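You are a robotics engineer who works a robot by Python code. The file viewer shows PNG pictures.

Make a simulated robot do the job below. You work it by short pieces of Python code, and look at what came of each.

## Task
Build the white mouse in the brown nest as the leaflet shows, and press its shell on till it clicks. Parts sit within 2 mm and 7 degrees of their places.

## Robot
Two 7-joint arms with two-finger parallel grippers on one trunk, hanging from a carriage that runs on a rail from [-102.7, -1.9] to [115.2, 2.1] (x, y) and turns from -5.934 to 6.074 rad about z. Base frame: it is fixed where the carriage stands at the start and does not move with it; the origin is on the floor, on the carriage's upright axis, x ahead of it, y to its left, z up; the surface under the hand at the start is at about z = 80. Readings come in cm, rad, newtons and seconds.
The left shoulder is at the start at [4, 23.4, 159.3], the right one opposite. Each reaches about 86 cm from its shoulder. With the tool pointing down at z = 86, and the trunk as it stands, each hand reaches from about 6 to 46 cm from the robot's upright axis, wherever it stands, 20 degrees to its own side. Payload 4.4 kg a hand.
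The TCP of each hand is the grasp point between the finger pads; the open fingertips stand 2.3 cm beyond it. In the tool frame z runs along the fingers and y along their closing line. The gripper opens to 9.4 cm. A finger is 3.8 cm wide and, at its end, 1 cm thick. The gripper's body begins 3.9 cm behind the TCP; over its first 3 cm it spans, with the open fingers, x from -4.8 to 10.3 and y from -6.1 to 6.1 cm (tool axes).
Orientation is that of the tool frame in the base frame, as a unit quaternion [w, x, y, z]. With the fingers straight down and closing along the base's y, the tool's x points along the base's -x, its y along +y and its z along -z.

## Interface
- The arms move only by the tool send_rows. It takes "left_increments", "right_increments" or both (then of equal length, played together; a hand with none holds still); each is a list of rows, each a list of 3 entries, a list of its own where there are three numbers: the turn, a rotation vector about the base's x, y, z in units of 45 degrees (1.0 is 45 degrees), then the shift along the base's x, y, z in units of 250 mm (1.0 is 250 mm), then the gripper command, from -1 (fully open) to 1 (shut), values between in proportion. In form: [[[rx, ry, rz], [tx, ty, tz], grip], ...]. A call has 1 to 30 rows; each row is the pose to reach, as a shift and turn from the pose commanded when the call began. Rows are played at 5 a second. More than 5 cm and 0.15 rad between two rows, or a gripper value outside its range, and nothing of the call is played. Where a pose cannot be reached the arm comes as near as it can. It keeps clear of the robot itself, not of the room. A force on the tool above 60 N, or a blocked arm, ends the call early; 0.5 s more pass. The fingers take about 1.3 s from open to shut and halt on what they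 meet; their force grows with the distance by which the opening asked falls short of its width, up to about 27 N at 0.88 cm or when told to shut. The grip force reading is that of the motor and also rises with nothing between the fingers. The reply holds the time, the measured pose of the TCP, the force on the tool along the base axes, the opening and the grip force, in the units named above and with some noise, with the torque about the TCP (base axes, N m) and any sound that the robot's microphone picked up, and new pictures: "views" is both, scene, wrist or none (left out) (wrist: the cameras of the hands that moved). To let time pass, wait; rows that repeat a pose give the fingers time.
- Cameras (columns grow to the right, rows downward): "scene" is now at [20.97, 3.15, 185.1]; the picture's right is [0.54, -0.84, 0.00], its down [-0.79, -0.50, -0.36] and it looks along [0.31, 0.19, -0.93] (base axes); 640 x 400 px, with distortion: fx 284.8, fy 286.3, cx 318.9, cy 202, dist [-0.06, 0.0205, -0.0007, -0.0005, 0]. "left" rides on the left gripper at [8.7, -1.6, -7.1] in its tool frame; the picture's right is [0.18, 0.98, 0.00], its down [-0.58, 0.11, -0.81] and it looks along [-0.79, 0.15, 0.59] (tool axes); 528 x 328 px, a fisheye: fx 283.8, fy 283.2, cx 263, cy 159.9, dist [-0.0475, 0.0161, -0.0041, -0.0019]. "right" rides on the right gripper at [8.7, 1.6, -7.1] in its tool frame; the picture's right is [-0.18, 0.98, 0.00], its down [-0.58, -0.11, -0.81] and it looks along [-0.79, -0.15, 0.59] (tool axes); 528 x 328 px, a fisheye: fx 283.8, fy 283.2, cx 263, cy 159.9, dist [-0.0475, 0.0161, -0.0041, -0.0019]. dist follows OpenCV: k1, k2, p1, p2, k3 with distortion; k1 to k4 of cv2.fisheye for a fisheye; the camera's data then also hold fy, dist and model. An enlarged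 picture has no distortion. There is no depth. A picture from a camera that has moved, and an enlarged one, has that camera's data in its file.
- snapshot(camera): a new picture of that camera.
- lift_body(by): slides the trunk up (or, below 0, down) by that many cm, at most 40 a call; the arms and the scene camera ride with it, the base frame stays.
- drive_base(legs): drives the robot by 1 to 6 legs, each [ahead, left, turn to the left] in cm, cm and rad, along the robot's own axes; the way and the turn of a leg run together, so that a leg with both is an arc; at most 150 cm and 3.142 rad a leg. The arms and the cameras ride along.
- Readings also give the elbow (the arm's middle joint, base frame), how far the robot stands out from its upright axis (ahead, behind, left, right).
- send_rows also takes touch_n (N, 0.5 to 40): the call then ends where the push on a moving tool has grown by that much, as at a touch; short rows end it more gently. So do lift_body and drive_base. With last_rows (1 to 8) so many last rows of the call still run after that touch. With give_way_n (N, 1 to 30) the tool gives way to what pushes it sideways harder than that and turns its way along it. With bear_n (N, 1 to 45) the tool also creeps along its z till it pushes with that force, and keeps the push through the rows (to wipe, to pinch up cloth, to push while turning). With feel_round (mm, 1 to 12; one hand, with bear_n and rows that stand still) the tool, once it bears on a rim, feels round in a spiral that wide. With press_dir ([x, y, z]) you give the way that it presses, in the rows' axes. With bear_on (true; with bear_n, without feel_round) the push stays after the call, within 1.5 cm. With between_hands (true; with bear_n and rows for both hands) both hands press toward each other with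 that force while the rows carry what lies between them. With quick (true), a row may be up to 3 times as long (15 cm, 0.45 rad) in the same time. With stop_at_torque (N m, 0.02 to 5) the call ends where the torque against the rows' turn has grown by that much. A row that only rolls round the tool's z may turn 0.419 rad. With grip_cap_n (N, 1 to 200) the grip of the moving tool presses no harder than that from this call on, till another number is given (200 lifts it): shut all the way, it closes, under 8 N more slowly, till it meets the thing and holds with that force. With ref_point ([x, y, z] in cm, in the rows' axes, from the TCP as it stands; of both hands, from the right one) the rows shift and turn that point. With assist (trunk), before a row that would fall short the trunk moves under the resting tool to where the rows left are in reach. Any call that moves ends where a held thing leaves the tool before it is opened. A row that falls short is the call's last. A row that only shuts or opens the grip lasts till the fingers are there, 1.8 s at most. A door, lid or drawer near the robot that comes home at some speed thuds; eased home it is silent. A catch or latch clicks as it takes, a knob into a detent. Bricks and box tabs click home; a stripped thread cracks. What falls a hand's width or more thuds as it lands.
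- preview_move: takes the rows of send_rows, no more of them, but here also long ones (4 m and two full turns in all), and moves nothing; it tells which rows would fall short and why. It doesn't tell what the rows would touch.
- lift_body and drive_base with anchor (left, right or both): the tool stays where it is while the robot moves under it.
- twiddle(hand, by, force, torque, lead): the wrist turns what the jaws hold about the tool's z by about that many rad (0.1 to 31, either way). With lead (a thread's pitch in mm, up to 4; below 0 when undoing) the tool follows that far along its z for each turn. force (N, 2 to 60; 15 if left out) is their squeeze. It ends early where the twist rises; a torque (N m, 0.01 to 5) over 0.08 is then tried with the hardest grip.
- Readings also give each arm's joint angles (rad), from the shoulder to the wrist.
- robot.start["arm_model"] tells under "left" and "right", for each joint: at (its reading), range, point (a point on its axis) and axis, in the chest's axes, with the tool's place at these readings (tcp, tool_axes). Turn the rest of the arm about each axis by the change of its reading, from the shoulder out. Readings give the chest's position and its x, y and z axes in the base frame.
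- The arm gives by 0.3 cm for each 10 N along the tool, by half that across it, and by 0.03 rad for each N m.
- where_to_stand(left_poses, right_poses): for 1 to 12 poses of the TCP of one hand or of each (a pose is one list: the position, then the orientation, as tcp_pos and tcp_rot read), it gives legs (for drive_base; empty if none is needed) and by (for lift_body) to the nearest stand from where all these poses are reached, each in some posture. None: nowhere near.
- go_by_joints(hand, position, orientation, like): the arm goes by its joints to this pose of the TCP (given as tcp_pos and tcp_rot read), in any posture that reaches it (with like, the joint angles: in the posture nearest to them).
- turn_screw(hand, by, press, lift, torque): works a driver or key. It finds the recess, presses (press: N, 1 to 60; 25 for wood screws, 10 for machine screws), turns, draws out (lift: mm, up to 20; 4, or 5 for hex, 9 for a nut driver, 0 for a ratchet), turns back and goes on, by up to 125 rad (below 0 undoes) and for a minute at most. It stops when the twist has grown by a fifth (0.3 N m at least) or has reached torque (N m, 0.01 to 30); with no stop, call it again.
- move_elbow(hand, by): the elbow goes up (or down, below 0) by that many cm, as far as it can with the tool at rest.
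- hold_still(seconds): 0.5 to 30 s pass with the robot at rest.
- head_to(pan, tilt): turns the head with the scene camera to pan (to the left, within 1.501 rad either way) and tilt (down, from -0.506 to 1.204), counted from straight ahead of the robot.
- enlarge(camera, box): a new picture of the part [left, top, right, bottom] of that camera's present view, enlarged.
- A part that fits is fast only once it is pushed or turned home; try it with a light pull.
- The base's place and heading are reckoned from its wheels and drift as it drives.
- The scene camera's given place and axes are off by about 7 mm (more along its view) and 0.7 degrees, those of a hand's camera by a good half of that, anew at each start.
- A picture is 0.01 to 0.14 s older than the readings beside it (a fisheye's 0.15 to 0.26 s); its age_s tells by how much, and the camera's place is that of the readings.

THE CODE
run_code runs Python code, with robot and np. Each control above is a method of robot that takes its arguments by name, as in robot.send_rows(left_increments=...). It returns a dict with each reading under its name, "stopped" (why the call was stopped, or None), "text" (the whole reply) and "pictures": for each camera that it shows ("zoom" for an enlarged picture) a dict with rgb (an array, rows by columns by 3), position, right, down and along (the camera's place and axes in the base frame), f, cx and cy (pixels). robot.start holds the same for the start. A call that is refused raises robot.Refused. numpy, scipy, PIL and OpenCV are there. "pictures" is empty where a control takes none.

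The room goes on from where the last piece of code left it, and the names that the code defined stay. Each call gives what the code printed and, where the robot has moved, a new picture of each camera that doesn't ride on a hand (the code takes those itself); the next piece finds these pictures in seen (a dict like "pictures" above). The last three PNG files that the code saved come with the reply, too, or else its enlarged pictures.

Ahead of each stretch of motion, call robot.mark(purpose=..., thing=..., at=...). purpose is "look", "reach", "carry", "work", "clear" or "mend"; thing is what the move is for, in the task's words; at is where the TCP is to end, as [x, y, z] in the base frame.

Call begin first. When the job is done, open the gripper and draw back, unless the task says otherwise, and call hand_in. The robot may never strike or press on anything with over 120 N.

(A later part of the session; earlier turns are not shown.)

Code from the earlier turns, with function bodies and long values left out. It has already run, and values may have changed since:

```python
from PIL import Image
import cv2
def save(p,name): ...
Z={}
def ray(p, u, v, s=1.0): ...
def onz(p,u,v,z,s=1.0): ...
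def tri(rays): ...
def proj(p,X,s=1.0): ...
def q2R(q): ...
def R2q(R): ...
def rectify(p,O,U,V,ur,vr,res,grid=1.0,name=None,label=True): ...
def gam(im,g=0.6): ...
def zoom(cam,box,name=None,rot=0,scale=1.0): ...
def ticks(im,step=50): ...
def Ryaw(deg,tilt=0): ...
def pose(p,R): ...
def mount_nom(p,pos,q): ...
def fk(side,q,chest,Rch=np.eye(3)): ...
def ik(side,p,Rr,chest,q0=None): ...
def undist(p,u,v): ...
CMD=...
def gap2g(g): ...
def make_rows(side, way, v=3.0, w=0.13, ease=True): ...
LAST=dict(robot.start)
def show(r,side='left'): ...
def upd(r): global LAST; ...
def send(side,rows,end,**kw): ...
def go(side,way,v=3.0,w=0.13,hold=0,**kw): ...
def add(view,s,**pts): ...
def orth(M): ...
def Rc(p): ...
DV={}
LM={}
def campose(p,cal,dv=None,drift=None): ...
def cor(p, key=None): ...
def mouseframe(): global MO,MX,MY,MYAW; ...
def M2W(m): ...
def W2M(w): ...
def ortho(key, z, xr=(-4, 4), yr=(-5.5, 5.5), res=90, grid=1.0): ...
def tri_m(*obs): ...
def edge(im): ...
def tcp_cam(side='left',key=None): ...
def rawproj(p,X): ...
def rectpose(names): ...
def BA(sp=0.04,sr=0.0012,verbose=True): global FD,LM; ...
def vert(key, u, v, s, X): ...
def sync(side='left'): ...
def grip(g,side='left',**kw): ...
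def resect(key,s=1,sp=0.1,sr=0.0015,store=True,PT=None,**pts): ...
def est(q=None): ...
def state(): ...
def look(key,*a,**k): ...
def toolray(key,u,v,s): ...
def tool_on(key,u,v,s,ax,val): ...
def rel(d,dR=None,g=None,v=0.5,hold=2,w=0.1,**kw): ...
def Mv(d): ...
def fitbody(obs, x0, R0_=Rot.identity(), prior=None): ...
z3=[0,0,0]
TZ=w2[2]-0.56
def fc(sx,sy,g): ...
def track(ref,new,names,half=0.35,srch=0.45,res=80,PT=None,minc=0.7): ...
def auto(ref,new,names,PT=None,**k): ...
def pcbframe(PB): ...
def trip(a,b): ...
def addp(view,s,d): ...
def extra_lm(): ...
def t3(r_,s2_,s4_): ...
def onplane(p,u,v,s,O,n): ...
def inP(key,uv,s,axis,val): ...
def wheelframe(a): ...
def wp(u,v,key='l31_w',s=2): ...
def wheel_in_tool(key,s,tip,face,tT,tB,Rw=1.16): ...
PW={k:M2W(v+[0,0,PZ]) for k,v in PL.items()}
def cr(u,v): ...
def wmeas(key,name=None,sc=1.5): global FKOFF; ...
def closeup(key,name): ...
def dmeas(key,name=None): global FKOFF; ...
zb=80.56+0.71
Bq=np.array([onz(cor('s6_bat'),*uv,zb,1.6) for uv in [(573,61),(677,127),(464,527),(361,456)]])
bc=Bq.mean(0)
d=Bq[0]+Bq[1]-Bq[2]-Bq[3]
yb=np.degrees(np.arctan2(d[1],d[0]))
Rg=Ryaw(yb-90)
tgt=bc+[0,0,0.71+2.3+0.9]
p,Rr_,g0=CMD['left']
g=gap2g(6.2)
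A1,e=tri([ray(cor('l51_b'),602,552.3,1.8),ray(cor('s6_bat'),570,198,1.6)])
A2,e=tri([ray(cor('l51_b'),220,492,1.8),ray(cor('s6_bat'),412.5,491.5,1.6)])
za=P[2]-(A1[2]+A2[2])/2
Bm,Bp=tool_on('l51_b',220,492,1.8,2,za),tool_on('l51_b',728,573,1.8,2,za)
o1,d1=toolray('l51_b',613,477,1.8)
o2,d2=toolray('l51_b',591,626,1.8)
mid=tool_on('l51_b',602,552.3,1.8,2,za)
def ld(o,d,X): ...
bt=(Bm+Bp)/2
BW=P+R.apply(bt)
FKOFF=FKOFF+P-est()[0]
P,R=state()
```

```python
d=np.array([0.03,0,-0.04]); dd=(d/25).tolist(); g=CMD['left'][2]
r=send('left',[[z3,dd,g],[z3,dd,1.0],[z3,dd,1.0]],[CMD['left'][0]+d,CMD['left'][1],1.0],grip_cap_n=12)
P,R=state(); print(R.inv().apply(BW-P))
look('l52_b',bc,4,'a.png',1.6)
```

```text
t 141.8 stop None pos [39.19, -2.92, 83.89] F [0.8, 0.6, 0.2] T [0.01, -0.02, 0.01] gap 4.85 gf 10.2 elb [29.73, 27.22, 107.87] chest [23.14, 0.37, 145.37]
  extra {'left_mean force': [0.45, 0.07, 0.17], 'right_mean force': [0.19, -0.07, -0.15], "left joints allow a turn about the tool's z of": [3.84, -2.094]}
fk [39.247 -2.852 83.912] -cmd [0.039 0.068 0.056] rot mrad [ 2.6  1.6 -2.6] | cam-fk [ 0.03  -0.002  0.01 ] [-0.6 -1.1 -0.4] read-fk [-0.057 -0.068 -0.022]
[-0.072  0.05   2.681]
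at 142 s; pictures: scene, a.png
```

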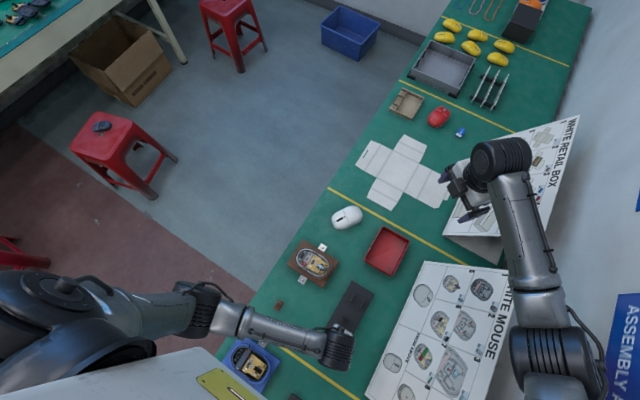

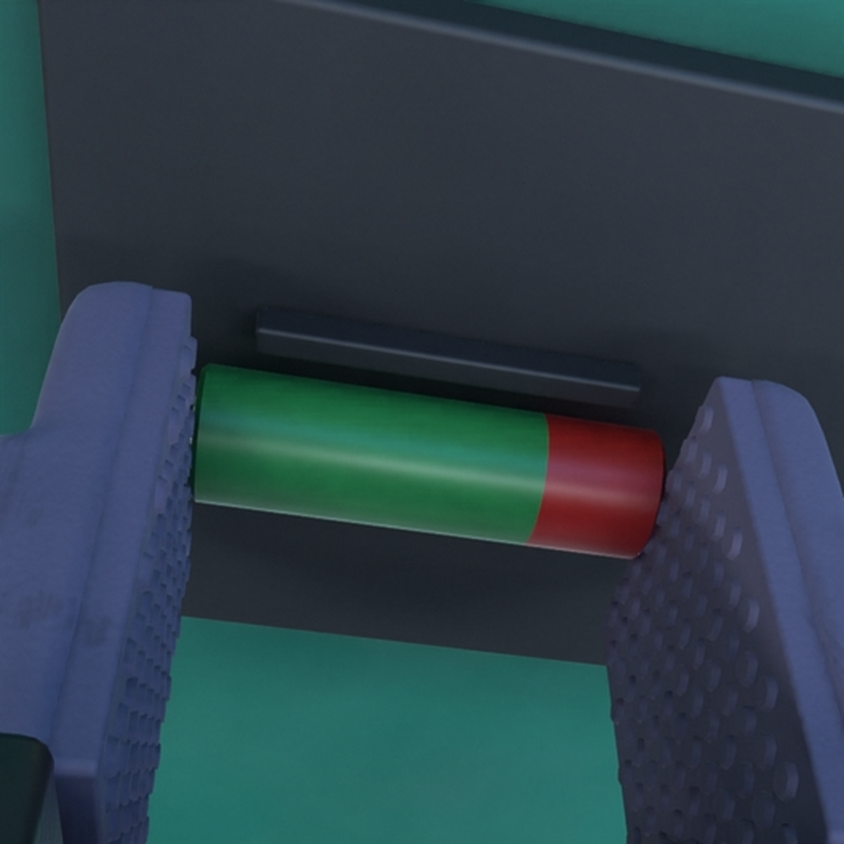

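```python
Bm,Bp=tool_on('l52_b',200,432,1.6,2,2.68),tool_on('l52_b',649,495,1.6,2,2.68); print(Bm,Bp); BT=np.array([(Bm[0]+Bp[0])/2,0,2.68])
Rp=Ryaw(MYAW+90); tgt=M2W([0.06,2.0,2.15])-Rp.apply(BT)
robot.mark(purpose='carry',thing='battery',at=(tgt-[0,0,1.35]).tolist())
p,Rr_,_=CMD['left']; mid=(p+tgt)/2; mid[2]=89
way=[(p+[0,0,1.5],Rr_,1),(p+[0.5,0.6,3.6],Ryaw(-75),1),(mid,Ryaw(5),1),(tgt+[0,0,2.2],Rp,1),(tgt,Rp,1)]
rows,end=make_rows('left',way,1.4,0.149); print(len(rows),robot.preview_move(left_increments=rows)['text'])
r=send('left',rows+[rows[-1]]*min(4,30-len(rows)),end)
FKOFF=np.array([-0.05,-0.03,-0.03]); P,R=state()
look('l53_b',M2W([0,0.5,1.5]),4.5,'a.png',2); look('r8_53',M2W([0,1,1.5]),5,'b.png',1.8)
```

```text
[-0.073 -2.417  2.68 ] [-0.078  2.536  2.68 ]
25 every row is in reach
t 147.7 stop None pos [55.11, 16.51, 86.5] F [-0.3, -0.1, -0.5] T [-0.04, 0.0, 0.02] gap 4.85 gf 9.9 elb [22.71, 17.14, 108.63] chest [23.14, 0.36, 145.35]
  extra {'left_mean force': [0.13, 0.01, -0.27], 'right_mean force': [-0.22, 0.05, 0.23], "left joints allow a turn about the tool's z of": [6.283, 0.0]}
fk [55.072 16.549 86.554] -cmd [ 0.076  0.078 -0.015] rot mrad [1.2 1.5 3.3] | cam-fk [ 0.076  0.072 -0.014] [-1.5 -0.  -2.2] read-fk [ 0.038 -0.039 -0.054]
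at 148 s; pictures: scene, a.png, b.png
```

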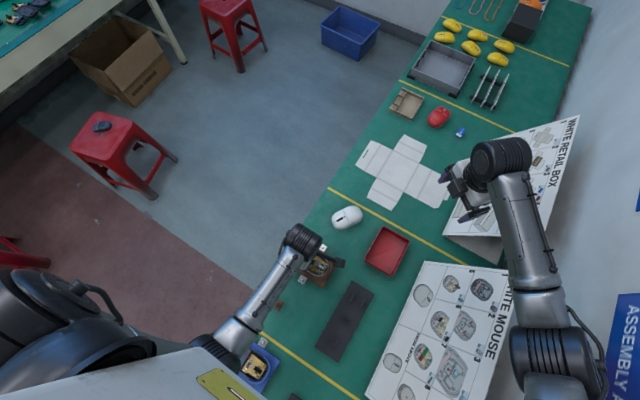

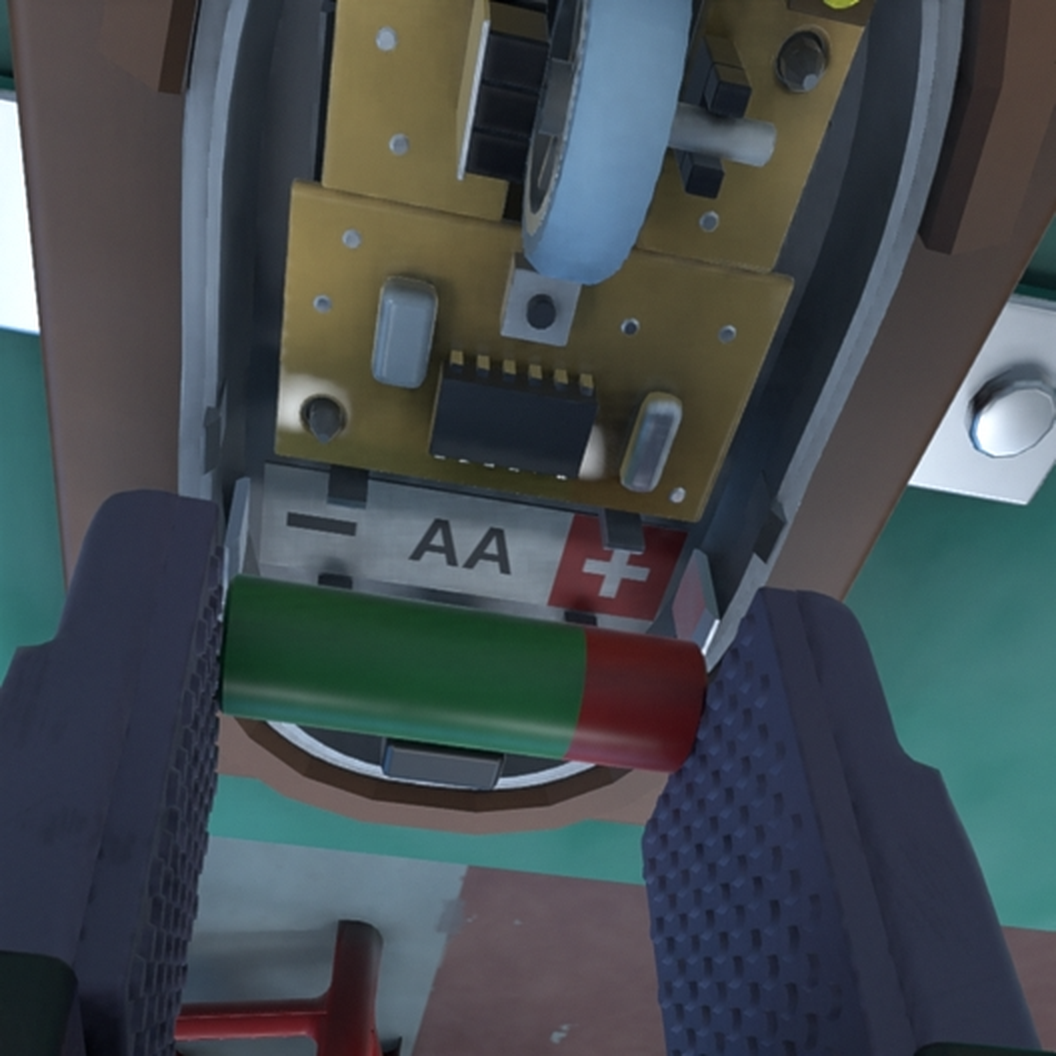

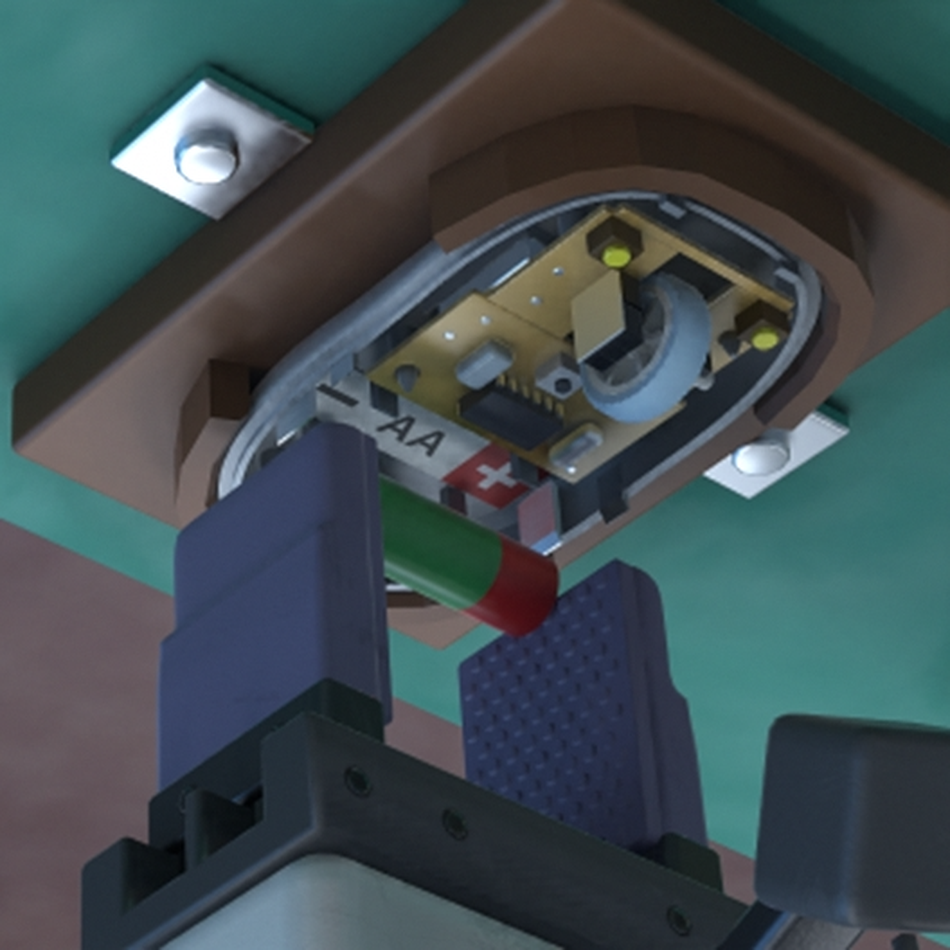

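```python
PW['rB']=LM['rB'];PW['rF']=LM['rF']
P,R=resect('l53_b',2,PT=PW,d1=(386,39),d2=(399,144),d3=(351,238),d4=(322,303),btn=(541,314),d5=(630,326),d6=(727,333),d7=(678,494),minus=(321,524),plus=(615,571),rB=(548,605),cBL=(275,455),cBR=(698,522))
print('fk err',P-est()[0],(R*Ryaw(MYAW+90).inv()).as_rotvec()*1e3); FKOFF=FKOFF+P-est()[0]
Bm,Bp=tool_on('l53_b',226,642,2,2,2.68),tool_on('l53_b',689,709,2,2,2.68); print(Bm,Bp,W2M(P+R.apply(Bm)),W2M(P+R.apply(Bp)))
resect('r8_53',1.8,PT=PW,swL=(617,257),swR=(764,340),btn=(563,386),d1=(558,271),d4=(449,336),plus=(494,476))
print(tri_m(('l53_b',574,695,2),('r8_53',479,574,1.8)))
BT=np.array([(Bm[0]+Bp[0])/2,0,2.68]); m=W2M(P+R.apply(BT)); print(m)
```

```text
l53_b dv [-0.134  0.004 -0.035] [-0.625 -0.848  0.516] sd [0.018 0.016 0.023] res [-0.2  0.2 -0.2  0.3  0.2  1.2  0.5  1.2  0.2 -0.1  0.5 -0.1  0.7 -0.7  0.2 -0.4 -1.5 -0.7 -0.7 -0.5 -1.5 -0.2  0.   0.3  1.6 -0.7]
fk err [-0.057  0.071 -0.057] [-0.895  0.593  1.659]
[-0.063 -2.441  2.68 ] [-0.097  2.539  2.68 ] [2.521 2.137 2.077] [-2.459  2.163  2.08 ]
r8_53 dv [-0.052  0.054 -0.023] [-0.5    0.043  1.482] sd [0.072 0.068 0.077] res [-1.4  1.3  0.1 -0.7 -0.6  0.6 -0.2  0.5  0.1 -0.8  2.1 -0.9]
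(array([-1.075,  1.914,  2.411]), array([0.011, 0.011]))
[0.081 2.15  2.078]
at 148 s; pictures: none, as the robot has not moved
```

```python
def circ(c,ax,r,n=60):
    u=np.cross(ax,[0,0,1.]);u/=np.linalg.norm(u);v=np.cross(ax,u);t=np.linspace(0,2*np.pi,n)[:,None]; return c+r*(u*np.cos(t)+v*np.sin(t))
sc=5; im=cv2.resize(gam(Z['r8_53']['rgb'],0.65),None,fx=sc,fy=sc,interpolation=cv2.INTER_CUBIC); c=cor('r8_53')
for zt,col in ((2.68,(255,255,0)),(2.35,(0,255,255))):
    for uv in ((574,695),(689,709)):
        X=P+R.apply(tool_on('l53_b',*uv,2,2,zt)); cv2.polylines(im,[np.round(proj(c,circ(X,MX,0.705),sc)).astype(np.int32)],True,col,1)
for sx in(-1,1):
    for sy in(-1,1): cv2.circle(im,tuple(np.round(proj(c,P+R.apply(fc(sx,sy,4.85)),sc)[0]).astype(int).tolist()),4,(255,255,255),1)
Image.fromarray(im[1100:1950,900:1900]).save('a.png')
```

```text
at 148 s; pictures: a.png
```

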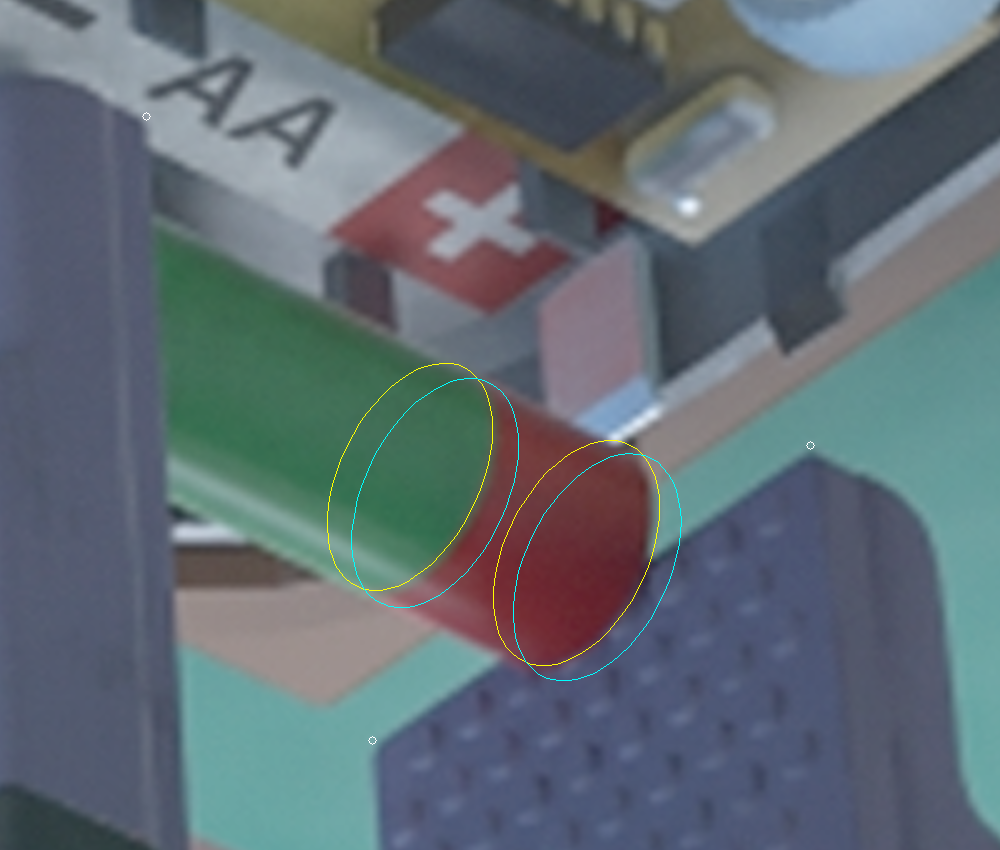

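```python
def bmeas(key,name=None):
    global FKOFF
    look(key,M2W([0,0.3,1]),4.2,name,1.6)
    P,R=auto('l53_b',key,['btn','d5','d6','d3','d2','cBR','cML','cMR'],half=0.3,minc=0.8,PT=PW)
    m=W2M(P+R.apply(BT)); print('battery vis',m,'fk err',P-est()[0]); FKOFF=FKOFF+P-est()[0]; return m
cm=CMD['left'][1]; p=CMD['left'][0]
r=go('left',[(p+Mv([-0.02,-0.13,-0.12]),cm,1),(p+Mv([-0.02,-0.13,-0.5]),cm,1)],v=0.13,hold=3,touch_n=3); m=bmeas('l54_b')
e=np.array([0.06-m[0],2.0-m[1]]); print(e)
if r['stopped'] is None and np.abs(e).max()<0.12:
    p=CMD['left'][0]
    r=go('left',[(p+Mv([e[0]*0.7,e[1]*0.7,-0.1]),cm,1),(p+Mv([e[0]*0.7,e[1]*0.7,0.86-m[2]]),cm,1)],v=0.11,hold=3,touch_n=3)
    if r['stopped']: CMD['left'][1]=cm
    m=bmeas('l55_b','a.png')
```

```text
t 149.7 stop None pos [55.04, 16.29, 86.19] F [0.5, 0.4, -0.1] T [0.04, -0.01, 0.0] gap 4.85 gf 10.4 elb [22.98, 17.0, 108.76] chest [23.14, 0.37, 145.35]
  extra {'left_mean force': [0.05, 0.09, -0.08], 'right_mean force': [0.2, -0.05, -0.25], "left joints allow a turn about the tool's z of": [6.283, 0.0]}
l54_b dv [0.009 0.028 0.054] [ 0.143 -0.161  0.341] sd [0.018 0.019 0.026] res [ 0.   0.2  0.1 -0.5  0.2 -0.4 -0.3  0.3 -0.   0.  -0.1  0.2  0.1  0.2  0.  -0. ]
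battery vis [0.019 1.886 1.701] fk err [-0.073 -0.061 -0.018]
[0.041 0.114]
t 151.8 stop stopped in row 8 (left hand): the force on the tool changed by as much as was asked; the commanded pose now lies on the row's line, as far along as the tool got pos [55.1, 16.4, 85.54] F [-0.8, 0.2, 0.3] T [0.01, -0.01, 0.04] gap 4.85 gf 10.0 elb [23.35, 16.94, 108.56] chest [23.14, 0.37, 145.34]
  extra {"left joints allow a turn about the tool's z of": [6.283, 0.0], 'stopped in row 8 (left hand)': "the force on the tool changed by as much as was asked; the commanded pose now lies on the row's line, as far along as the tool got"}
lost d6 0.74
l55_b dv [-0.063 -0.091  0.015] [-0.217 -0.548  2.186] sd [0.017 0.019 0.027] res [-0.1 -0.   0.2 -0.8  0.3  0.5 -0.8  0.4  0.9 -0.1 -0.3  1.2  0.1 -1.3]
battery vis [0.031 2.044 1.141] fk err [0.104 0.027 0.068]
at 152 s; pictures: scene, a.png
```

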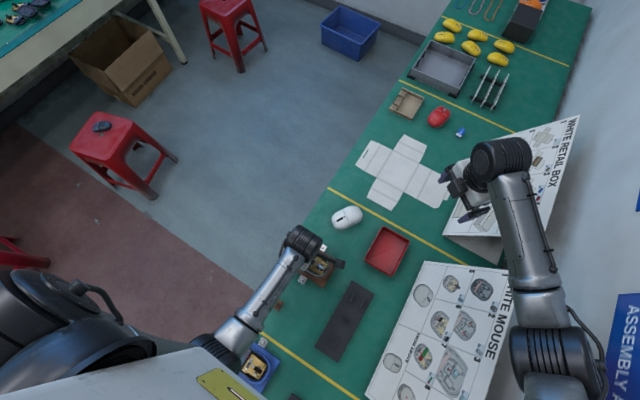

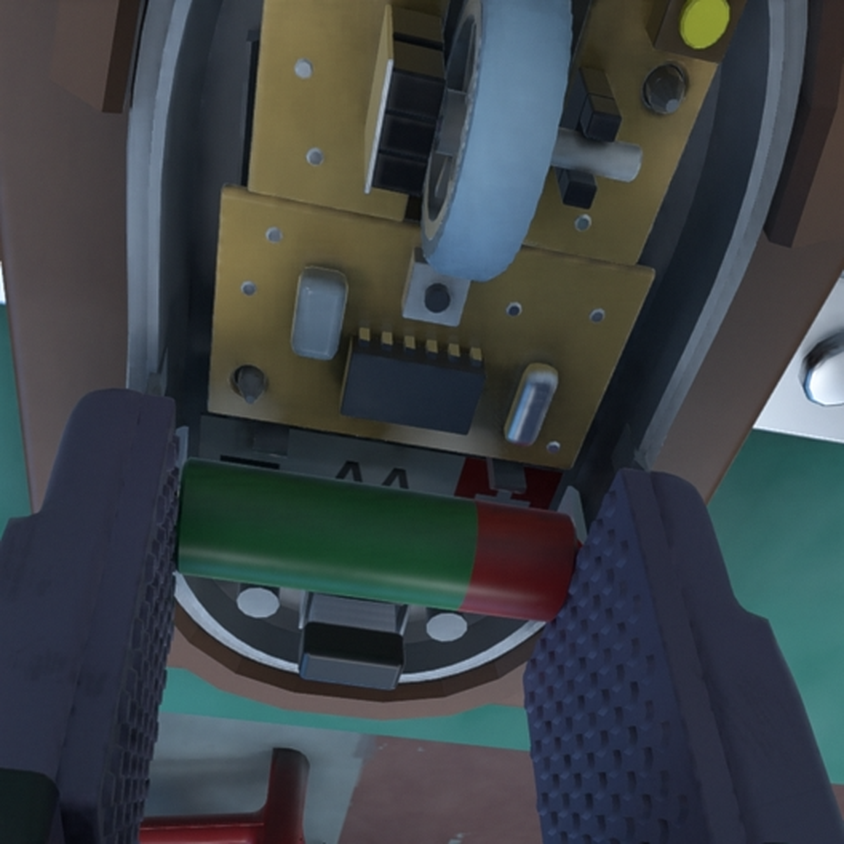

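```python
Bm,Bp=tool_on('l55_b',181,516,1.6,2,2.68),tool_on('l55_b',564,567,1.6,2,2.68); print(Bm,Bp)
a_=look('l55_c',M2W([2.5,2,1.0]),1.3); b_=look('l55_d',M2W([-2.5,2,1.0]),1.3)
Image.fromarray(gam(np.hstack([a_['rgb'],b_['rgb']]),0.6)).save('a.png')
c=look('r8_55',M2W([-1.5,2,1.0]),2); Image.fromarray(gam(c['rgb'][130:400,100:400],0.65)).resize((1050,945),Image.BICUBIC).save('b.png')
print(LAST['text'][:300])
```

```text
[-0.091 -2.442  2.68 ] [-0.051  2.545  2.68 ]
time: 151.8
left_tcp_pos: [55.1, 16.4, 85.54]
left_tcp_rot: [0.0, 0.715, -0.699, -0.002]
left_ft_force: [-0.8, 0.2, 0.3]
left_wrist_torque: [0.01, -0.01, 0.04]
left_finger_gap: 4.85
left_gripper_force: 10.0
left_joint angles: [-0.194, -0.18, -0.016, 1.648, -0.182, -1.457, 1.595]
left_elbow: [23.35,
at 152 s; pictures: a.png, b.png
```

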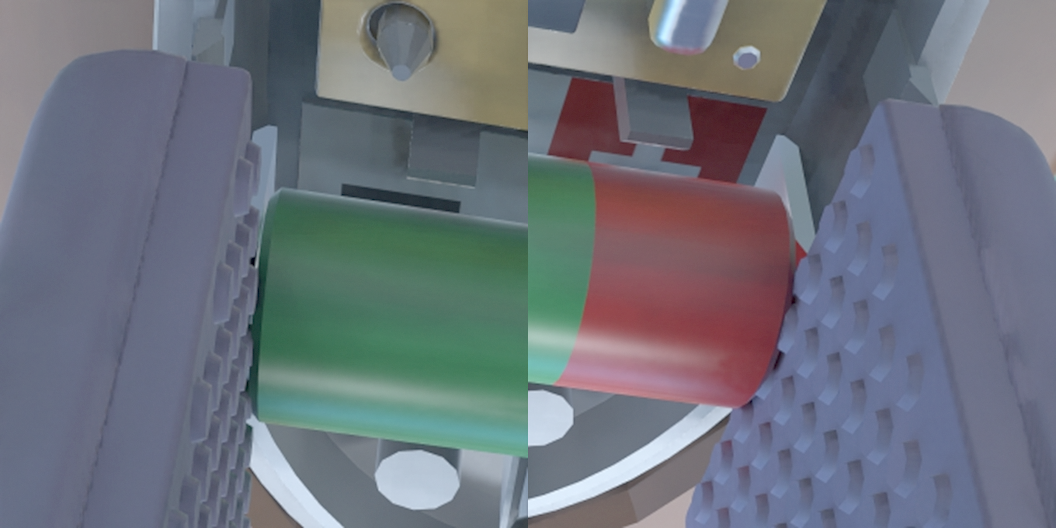

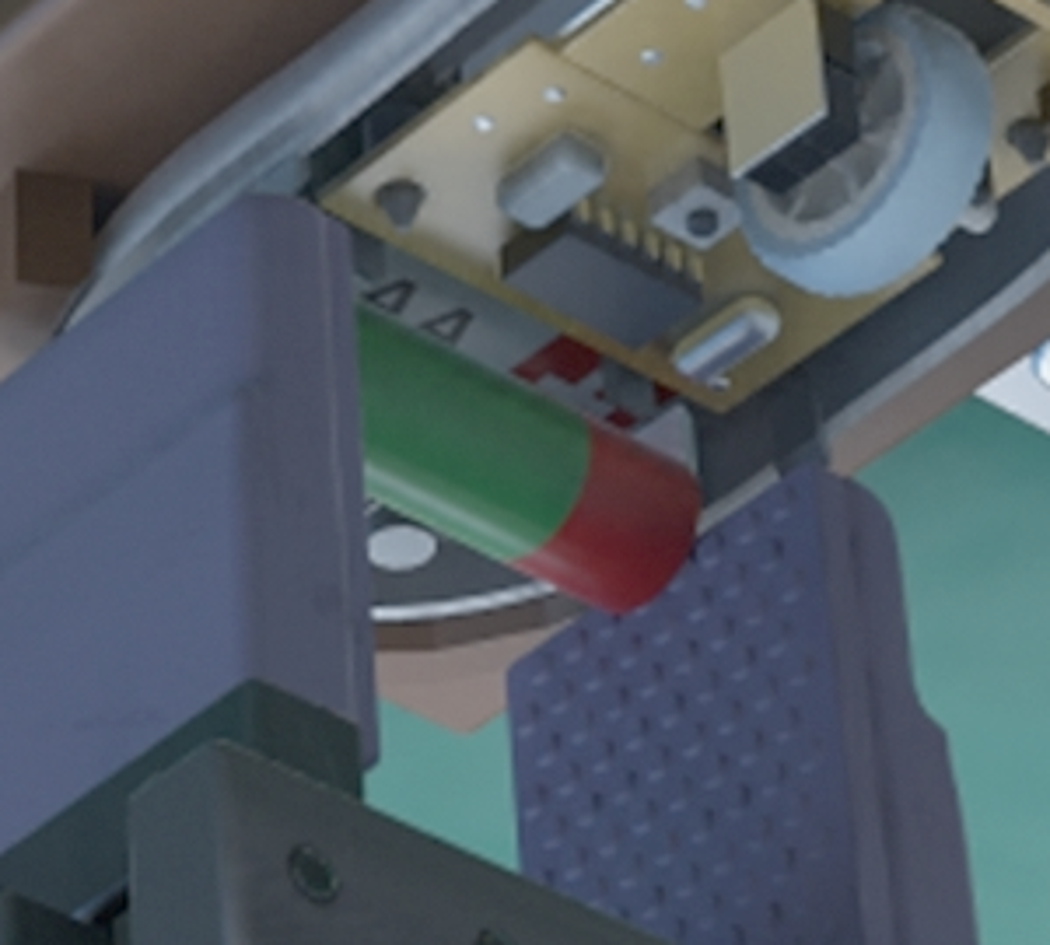

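```python
robot.mark(purpose='work',thing='battery into its bay',at=(est()[0]-[0,0,0.35]).tolist())
r=rel(Mv([0.01,-0.03,-0.32]),v=0.06,hold=3,touch_n=8,grip_cap_n=22)
if r['stopped']: CMD['left'][1]=cm
m=bmeas('l56_b','a.png')
```

```text
t 153.9 stop None pos [54.94, 16.55, 85.61] F [-2.6, 0.9, 4.6] T [0.05, 0.05, -0.01] gap 4.84 gf 20.5 elb [23.35, 16.94, 108.56] chest [23.12, 0.4, 145.35]
  extra {'left_mean force': [-2.34, 2.06, 4.44], 'right_mean force': [0.07, -0.16, -0.3], "left joints allow a turn about the tool's z of": [6.283, 0.0]}
lost d3 0.74
lost d2 0.79
l56_b dv [-0.012 -0.095 -0.073] [-0.28  -0.608  1.58 ] sd [0.018 0.02  0.029] res [-0.1  0.4  0.1 -0.4 -0.4 -1.2  0.7  0.2 -0.3  1.4  0.  -0.6]
battery vis [0.034 2.03  1.078] fk err [-0.125 -0.033 -0.067]
at 154 s; pictures: scene, a.png
```

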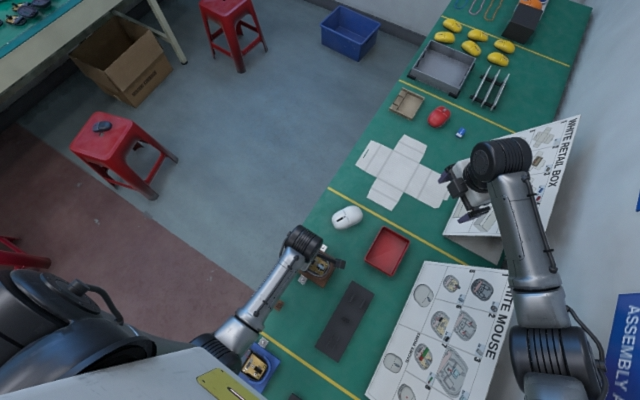

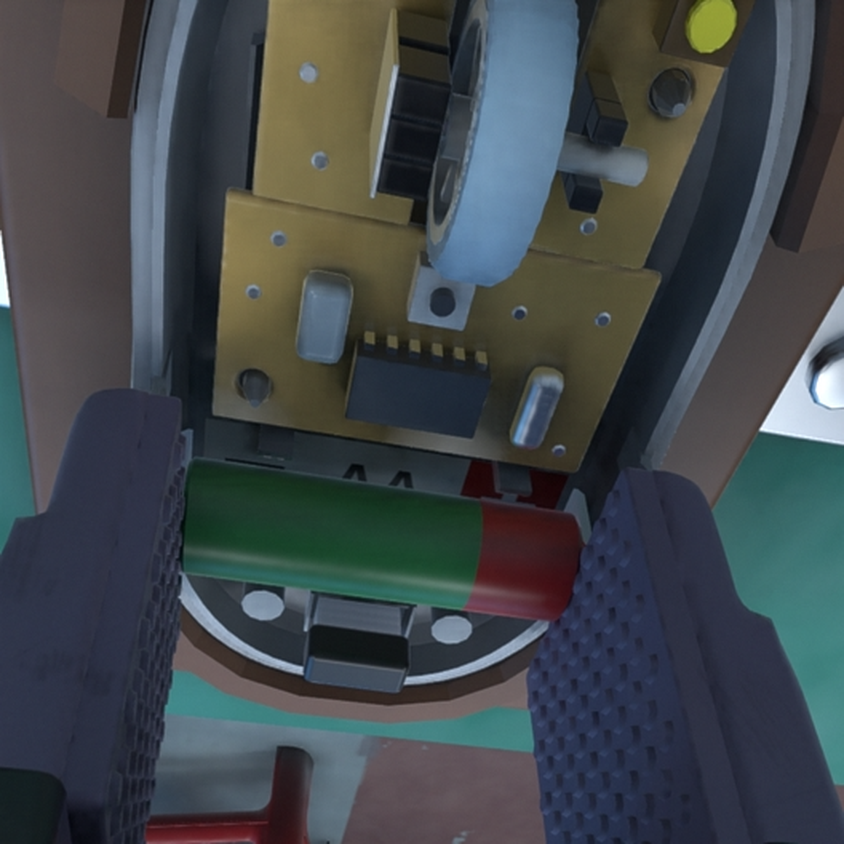

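```python
r=rel(Mv([-0.05,0.04,-0.36]),v=0.07,hold=3,touch_n=9)
if r['stopped']: CMD['left'][1]=cm
m=bmeas('l57_b','a.png')
```

```text
t 156.1 stop None pos [55.01, 16.49, 85.3] F [-4.9, 1.9, 8.7] T [0.02, 0.04, 0.04] gap 4.84 gf 21.1 elb [23.18, 17.24, 108.74] chest [23.12, 0.4, 145.35]
  extra {'left_mean force': [-3.45, 2.01, 8.54], 'right_mean force': [0.0, 0.54, -0.37], "left joints allow a turn about the tool's z of": [6.283, 0.0]}
l57_b dv [0.032 0.02  0.012] [-0.032 -1.206  2.673] sd [0.017 0.018 0.025] res [ 0.   0.2  0.2 -0.6  0.3 -1.6 -0.4  1.2 -0.5  0.8  0.8 -0.1 -0.3  1.2 -0.  -1.2]
battery vis [0.035 2.036 0.854] fk err [0.095 0.166 0.051]
at 156 s; pictures: scene, a.png
```

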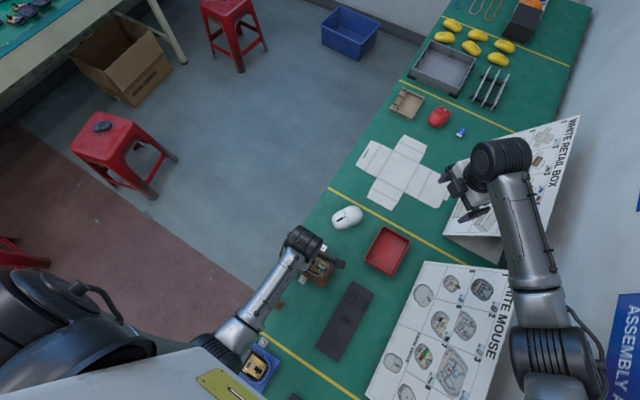

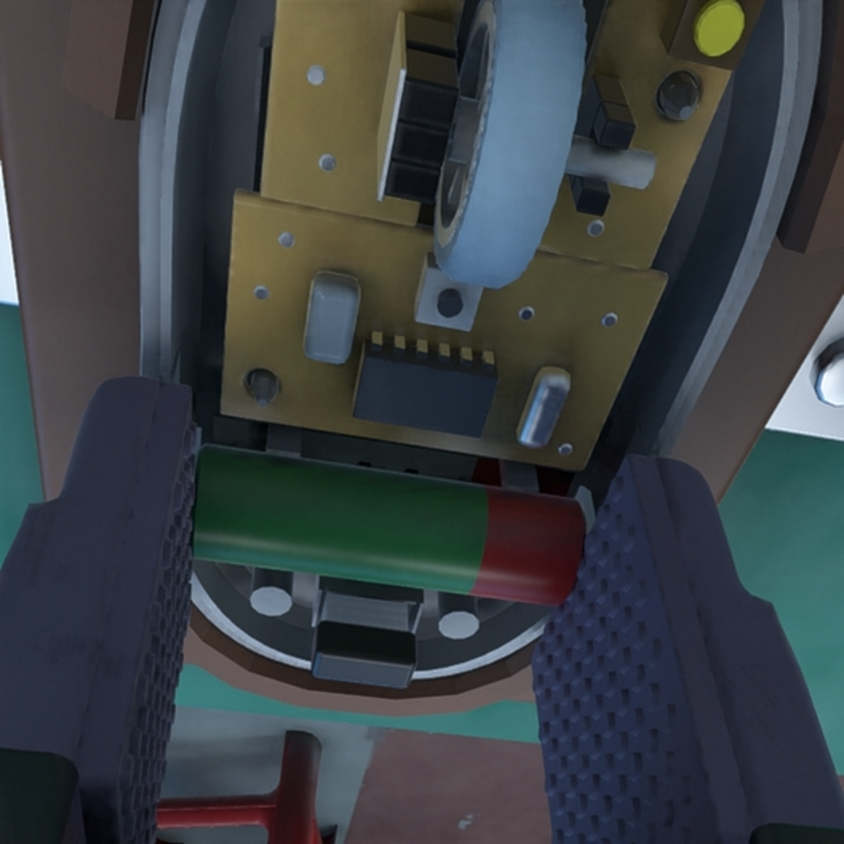

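```python
p,Rr_,_=CMD['left']; g1=gap2g(5.5); g2=gap2g(2.8)
seq=[(0.15,1.0),(0.33,1.0),(0.33,g1),(0.7,g1),(1.1,g1),(1.1,g1),(1.1,g2),(1.1,g2)]
r=send('left',[[z3,[0,0,z/25],g] for z,g in seq],[p+[0,0,1.1],Rr_,g2])
look('l58_b',M2W([0,0.8,1]),4.2,'a.png',1.6)
P,R=auto('l57_b','l58_b',['btn','d5','d6','d3','d2','cML','cMR'],half=0.3,minc=0.8,PT=PW); print(W2M(P),'cmd',W2M(CMD['left'][0])); FKOFF=FKOFF+P-est()[0]
```

```text
t 159.1 stop None pos [55.02, 16.5, 86.08] F [0.4, -1.0, 0.6] T [-0.02, -0.01, 0.0] gap 2.83 gf 0.1 elb [23.0, 17.03, 108.6] chest [23.14, 0.37, 145.35]
  extra {'left_mean force': [-0.01, -0.03, 0.11], 'right_mean force': [-0.13, 0.12, 0.06], "left joints allow a turn about the tool's z of": [6.283, 0.0]}
lost d6 0.41
lost d2 0.79
l58_b dv [-0.059 -0.082  0.149] [-0.048 -0.207  1.201] sd [0.018 0.022 0.032] res [ 0.5  1.6 -0.1  1.3 -3.9 -3.   2.6  2.7  1.  -2.5]
[0.066 1.879 4.379] cmd [0.123 1.862 4.22 ]
at 159 s; pictures: scene, a.png
```

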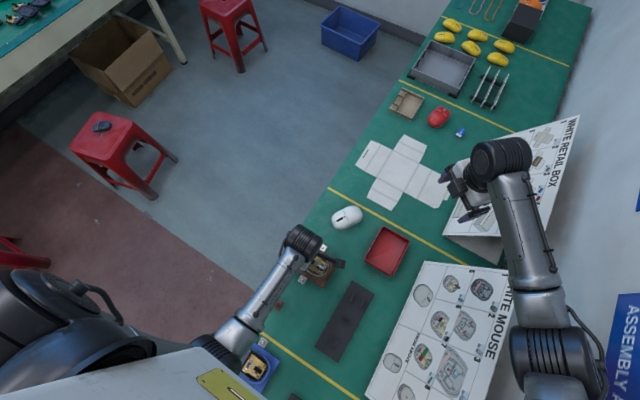

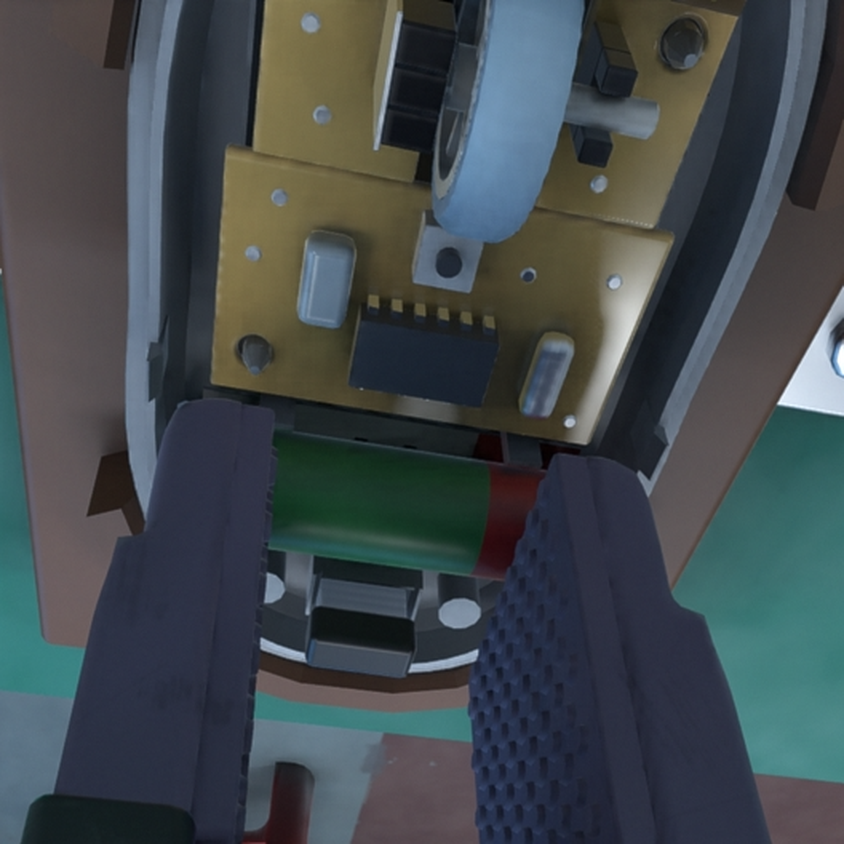

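```python
p=CMD['left'][0]
r=go('left',[(p+Mv([-0.03,0.08,-0.45]),cm,g2),(p+Mv([-0.15,0.16,-1.3]),cm,g2)],v=0.11,hold=3,touch_n=18)
if r['stopped']: CMD['left'][1]=cm
look('l59_b',M2W([0,0.8,1]),4.2,'a.png',1.6)
P,R=auto('l58_b','l59_b',['btn','d5','d3','d2','d1','cML','pinBL'],half=0.3,minc=0.8,PT=PW); print(W2M(P),'tips',W2M(P)[2]-2.3)
print([l for l in r['text'].split('\n') if not any(l.startswith(k) for k in ('left','right','time','trunk','robot','stands','chest','head'))])
```

```text
t 162.3 stop stopped in row 13 (left hand): the force on the tool changed by as much as was asked; the commanded pose now lies on the row's line, as far along as the tool got pos [55.07, 16.58, 85.52] F [-1.0, 0.4, 1.7] T [0.05, 0.0, -0.01] gap 2.78 gf 0.1 elb [23.16, 16.93, 108.6] chest [23.13, 0.38, 145.33]
  extra {"left joints allow a turn about the tool's z of": [6.283, 0.0], 'heard': 'snap', 'stopped in row 13 (left hand)': "the force on the tool changed by as much as was asked; the commanded pose now lies on the row's line, as far along as the tool got"}
lost pinBL 0.64
l59_b dv [-0.036  0.002  0.118] [-0.18   0.045  0.011] sd [0.017 0.021 0.035] res [ 1.   0.1  1.7 -0.3 -1.9 -0.5 -0.6 -1.9  1.5  4.  -1.6 -1.5]
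[0.018 2.073 3.678] tips 1.377901738680035
['heard: snap', "stopped in row 13 (left hand): the force on the tool changed by as much as was asked; the commanded pose now lies on the row's line, as far along as the tool got"]
at 162 s; pictures: scene, a.png
```

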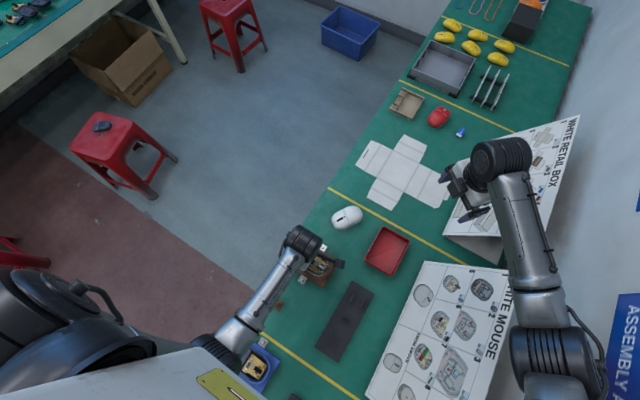

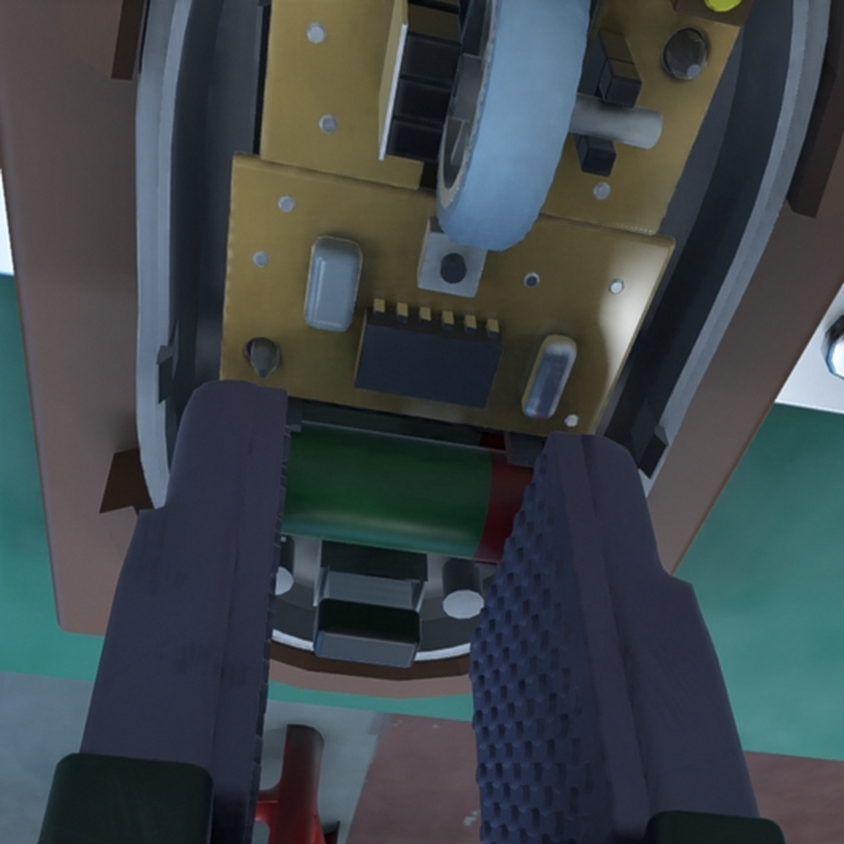

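```python
sl=dict(a=((559,350),(457,457)),b=((602,378),(445,434)),c=((496,529),(535,383)),d=((444,496),(547,408)),btn=((441,553),(565,381)),gL=((228,451),(643,467)),gR=((581,661),(537,287)))
SH={}
for k,(l_,s_) in sl.items():
    SH[k],e=tri([ray(cor('l2_shell'),*l_,1.6),ray(cor('s_shell'),*s_,2)]); print(k,SH[k],np.round(e[0],3))
DV['r9']=np.zeros(6); look('r9_sh',SH['btn']-[0,0,1],6,'a.png',1.8); look('s7_sh',SH['btn']+[1,-0.5,-1],6,'b.png',1.8)
```

```text
a [70.48  15.147 81.418] 0.068
b [70.871 15.664 81.318] 0.054
c [72.75  14.526 82.038] 0.088
d [72.275 13.945 82.142] 0.051
btn [72.987 13.924 82.35 ] 0.064
gL [72.266 11.418 81.899] 0.033
gR [74.916 15.677 81.97 ] 0.069
at 162 s; pictures: a.png, b.png
```

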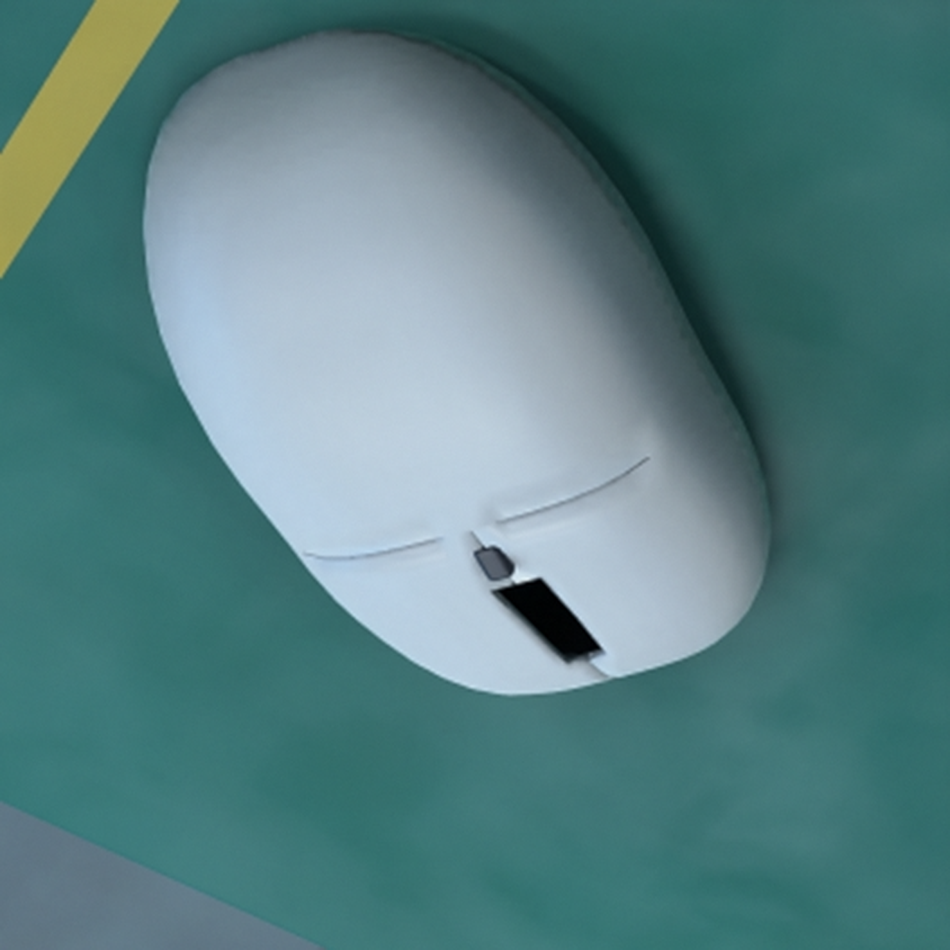

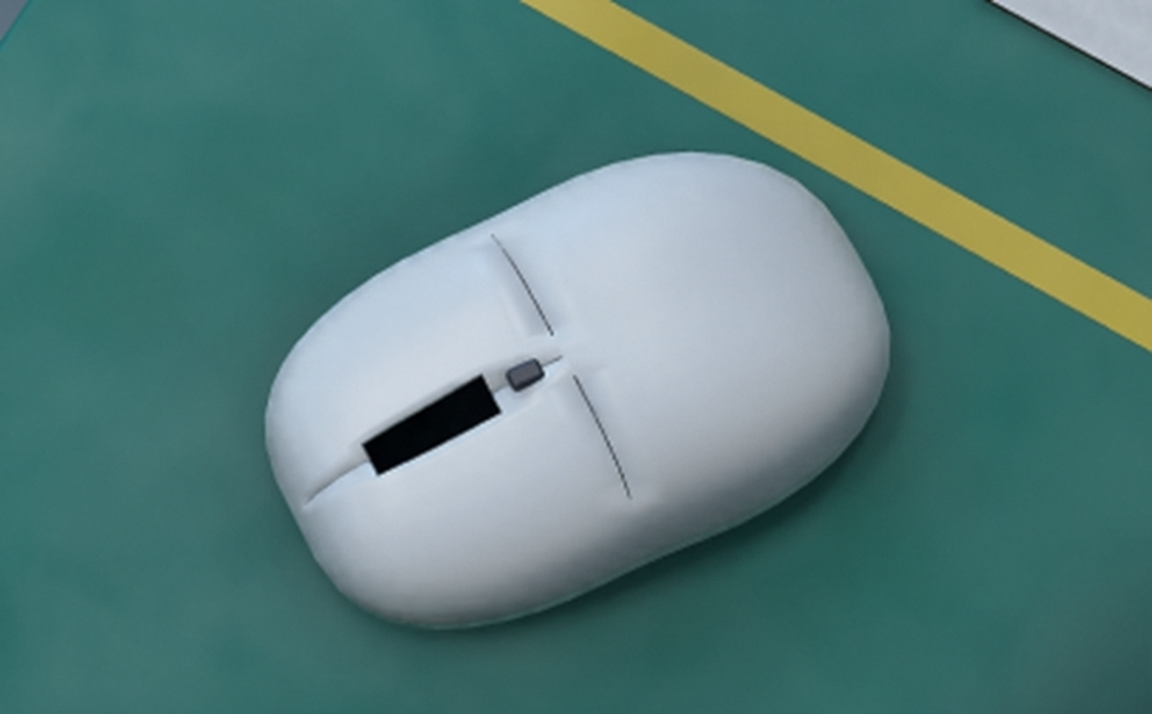

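```python
d=(SH['a']+SH['b']-SH['c']-SH['d'])/2; d2=SH['gR']-SH['gL']; hs=np.degrees(np.arctan2(d[1],d[0])); hs2=np.degrees(np.arctan2(d2[1],d2[0]))+90; print(hs,hs2); hs=(hs+2*hs2)/3
fw=np.array([np.cos(np.radians(hs)),np.sin(np.radians(hs)),0]); SC=np.mean([SH[k] for k in 'abcd'],0)-3.02*fw; SC[2]=TZ; print(SC)
CMD['left'][0]=P.copy()
Rg=Ryaw(hs-180); tgt=SC+[0,0,2.3+2.4]
robot.mark(purpose='reach',thing='white shell',at=(SC+[0,0,2.45]).tolist())
p,Rr_,g0=CMD['left']
r=go('left',[(p+[0,0,1.5],Rr_,g0),(p+[1,0,3],Ryaw(80),-1),(tgt+[-0.5,0,2.8],Rg,-1),(tgt,Rg,-1)],v=1.3,w=0.148,hold=4)
FKOFF=np.array([-0.1,0,0]); P,R=state()
look('l60_sh',SC+[0,0,1]+fw,6.5,'a.png',2); look('s8_n',M2W([0,-0.3,0.8]),5.3,'b.png',2); look('r10_n',M2W([0,0,1]),5.5,'c.png',1.8)
```

```text
147.5069690726946 148.11087459974948
[74.153 13.216 79.988]
t 167.2 stop None pos [74.18, 13.0, 84.78] F [0.0, 0.5, -0.3] T [0.02, -0.02, 0.02] gap 9.34 gf 0.1 elb [46.12, 25.07, 112.9] chest [23.14, 0.37, 145.35]
  extra {'left_mean force': [-0.17, -0.29, -0.26], 'right_mean force': [-0.13, 0.09, -0.09], "left joints allow a turn about the tool's z of": [3.142, -2.793]}
fk [74.14  13.136 84.761] -cmd [-0.012 -0.08   0.073] rot mrad [-2.6 -1.2  6.2] | cam-fk [ 0.104 -0.021  0.06 ] [-0.3 -1.5 -2.9] read-fk [ 0.04  -0.136  0.019]
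at 167 s; pictures: scene, a.png, b.png, c.png
```

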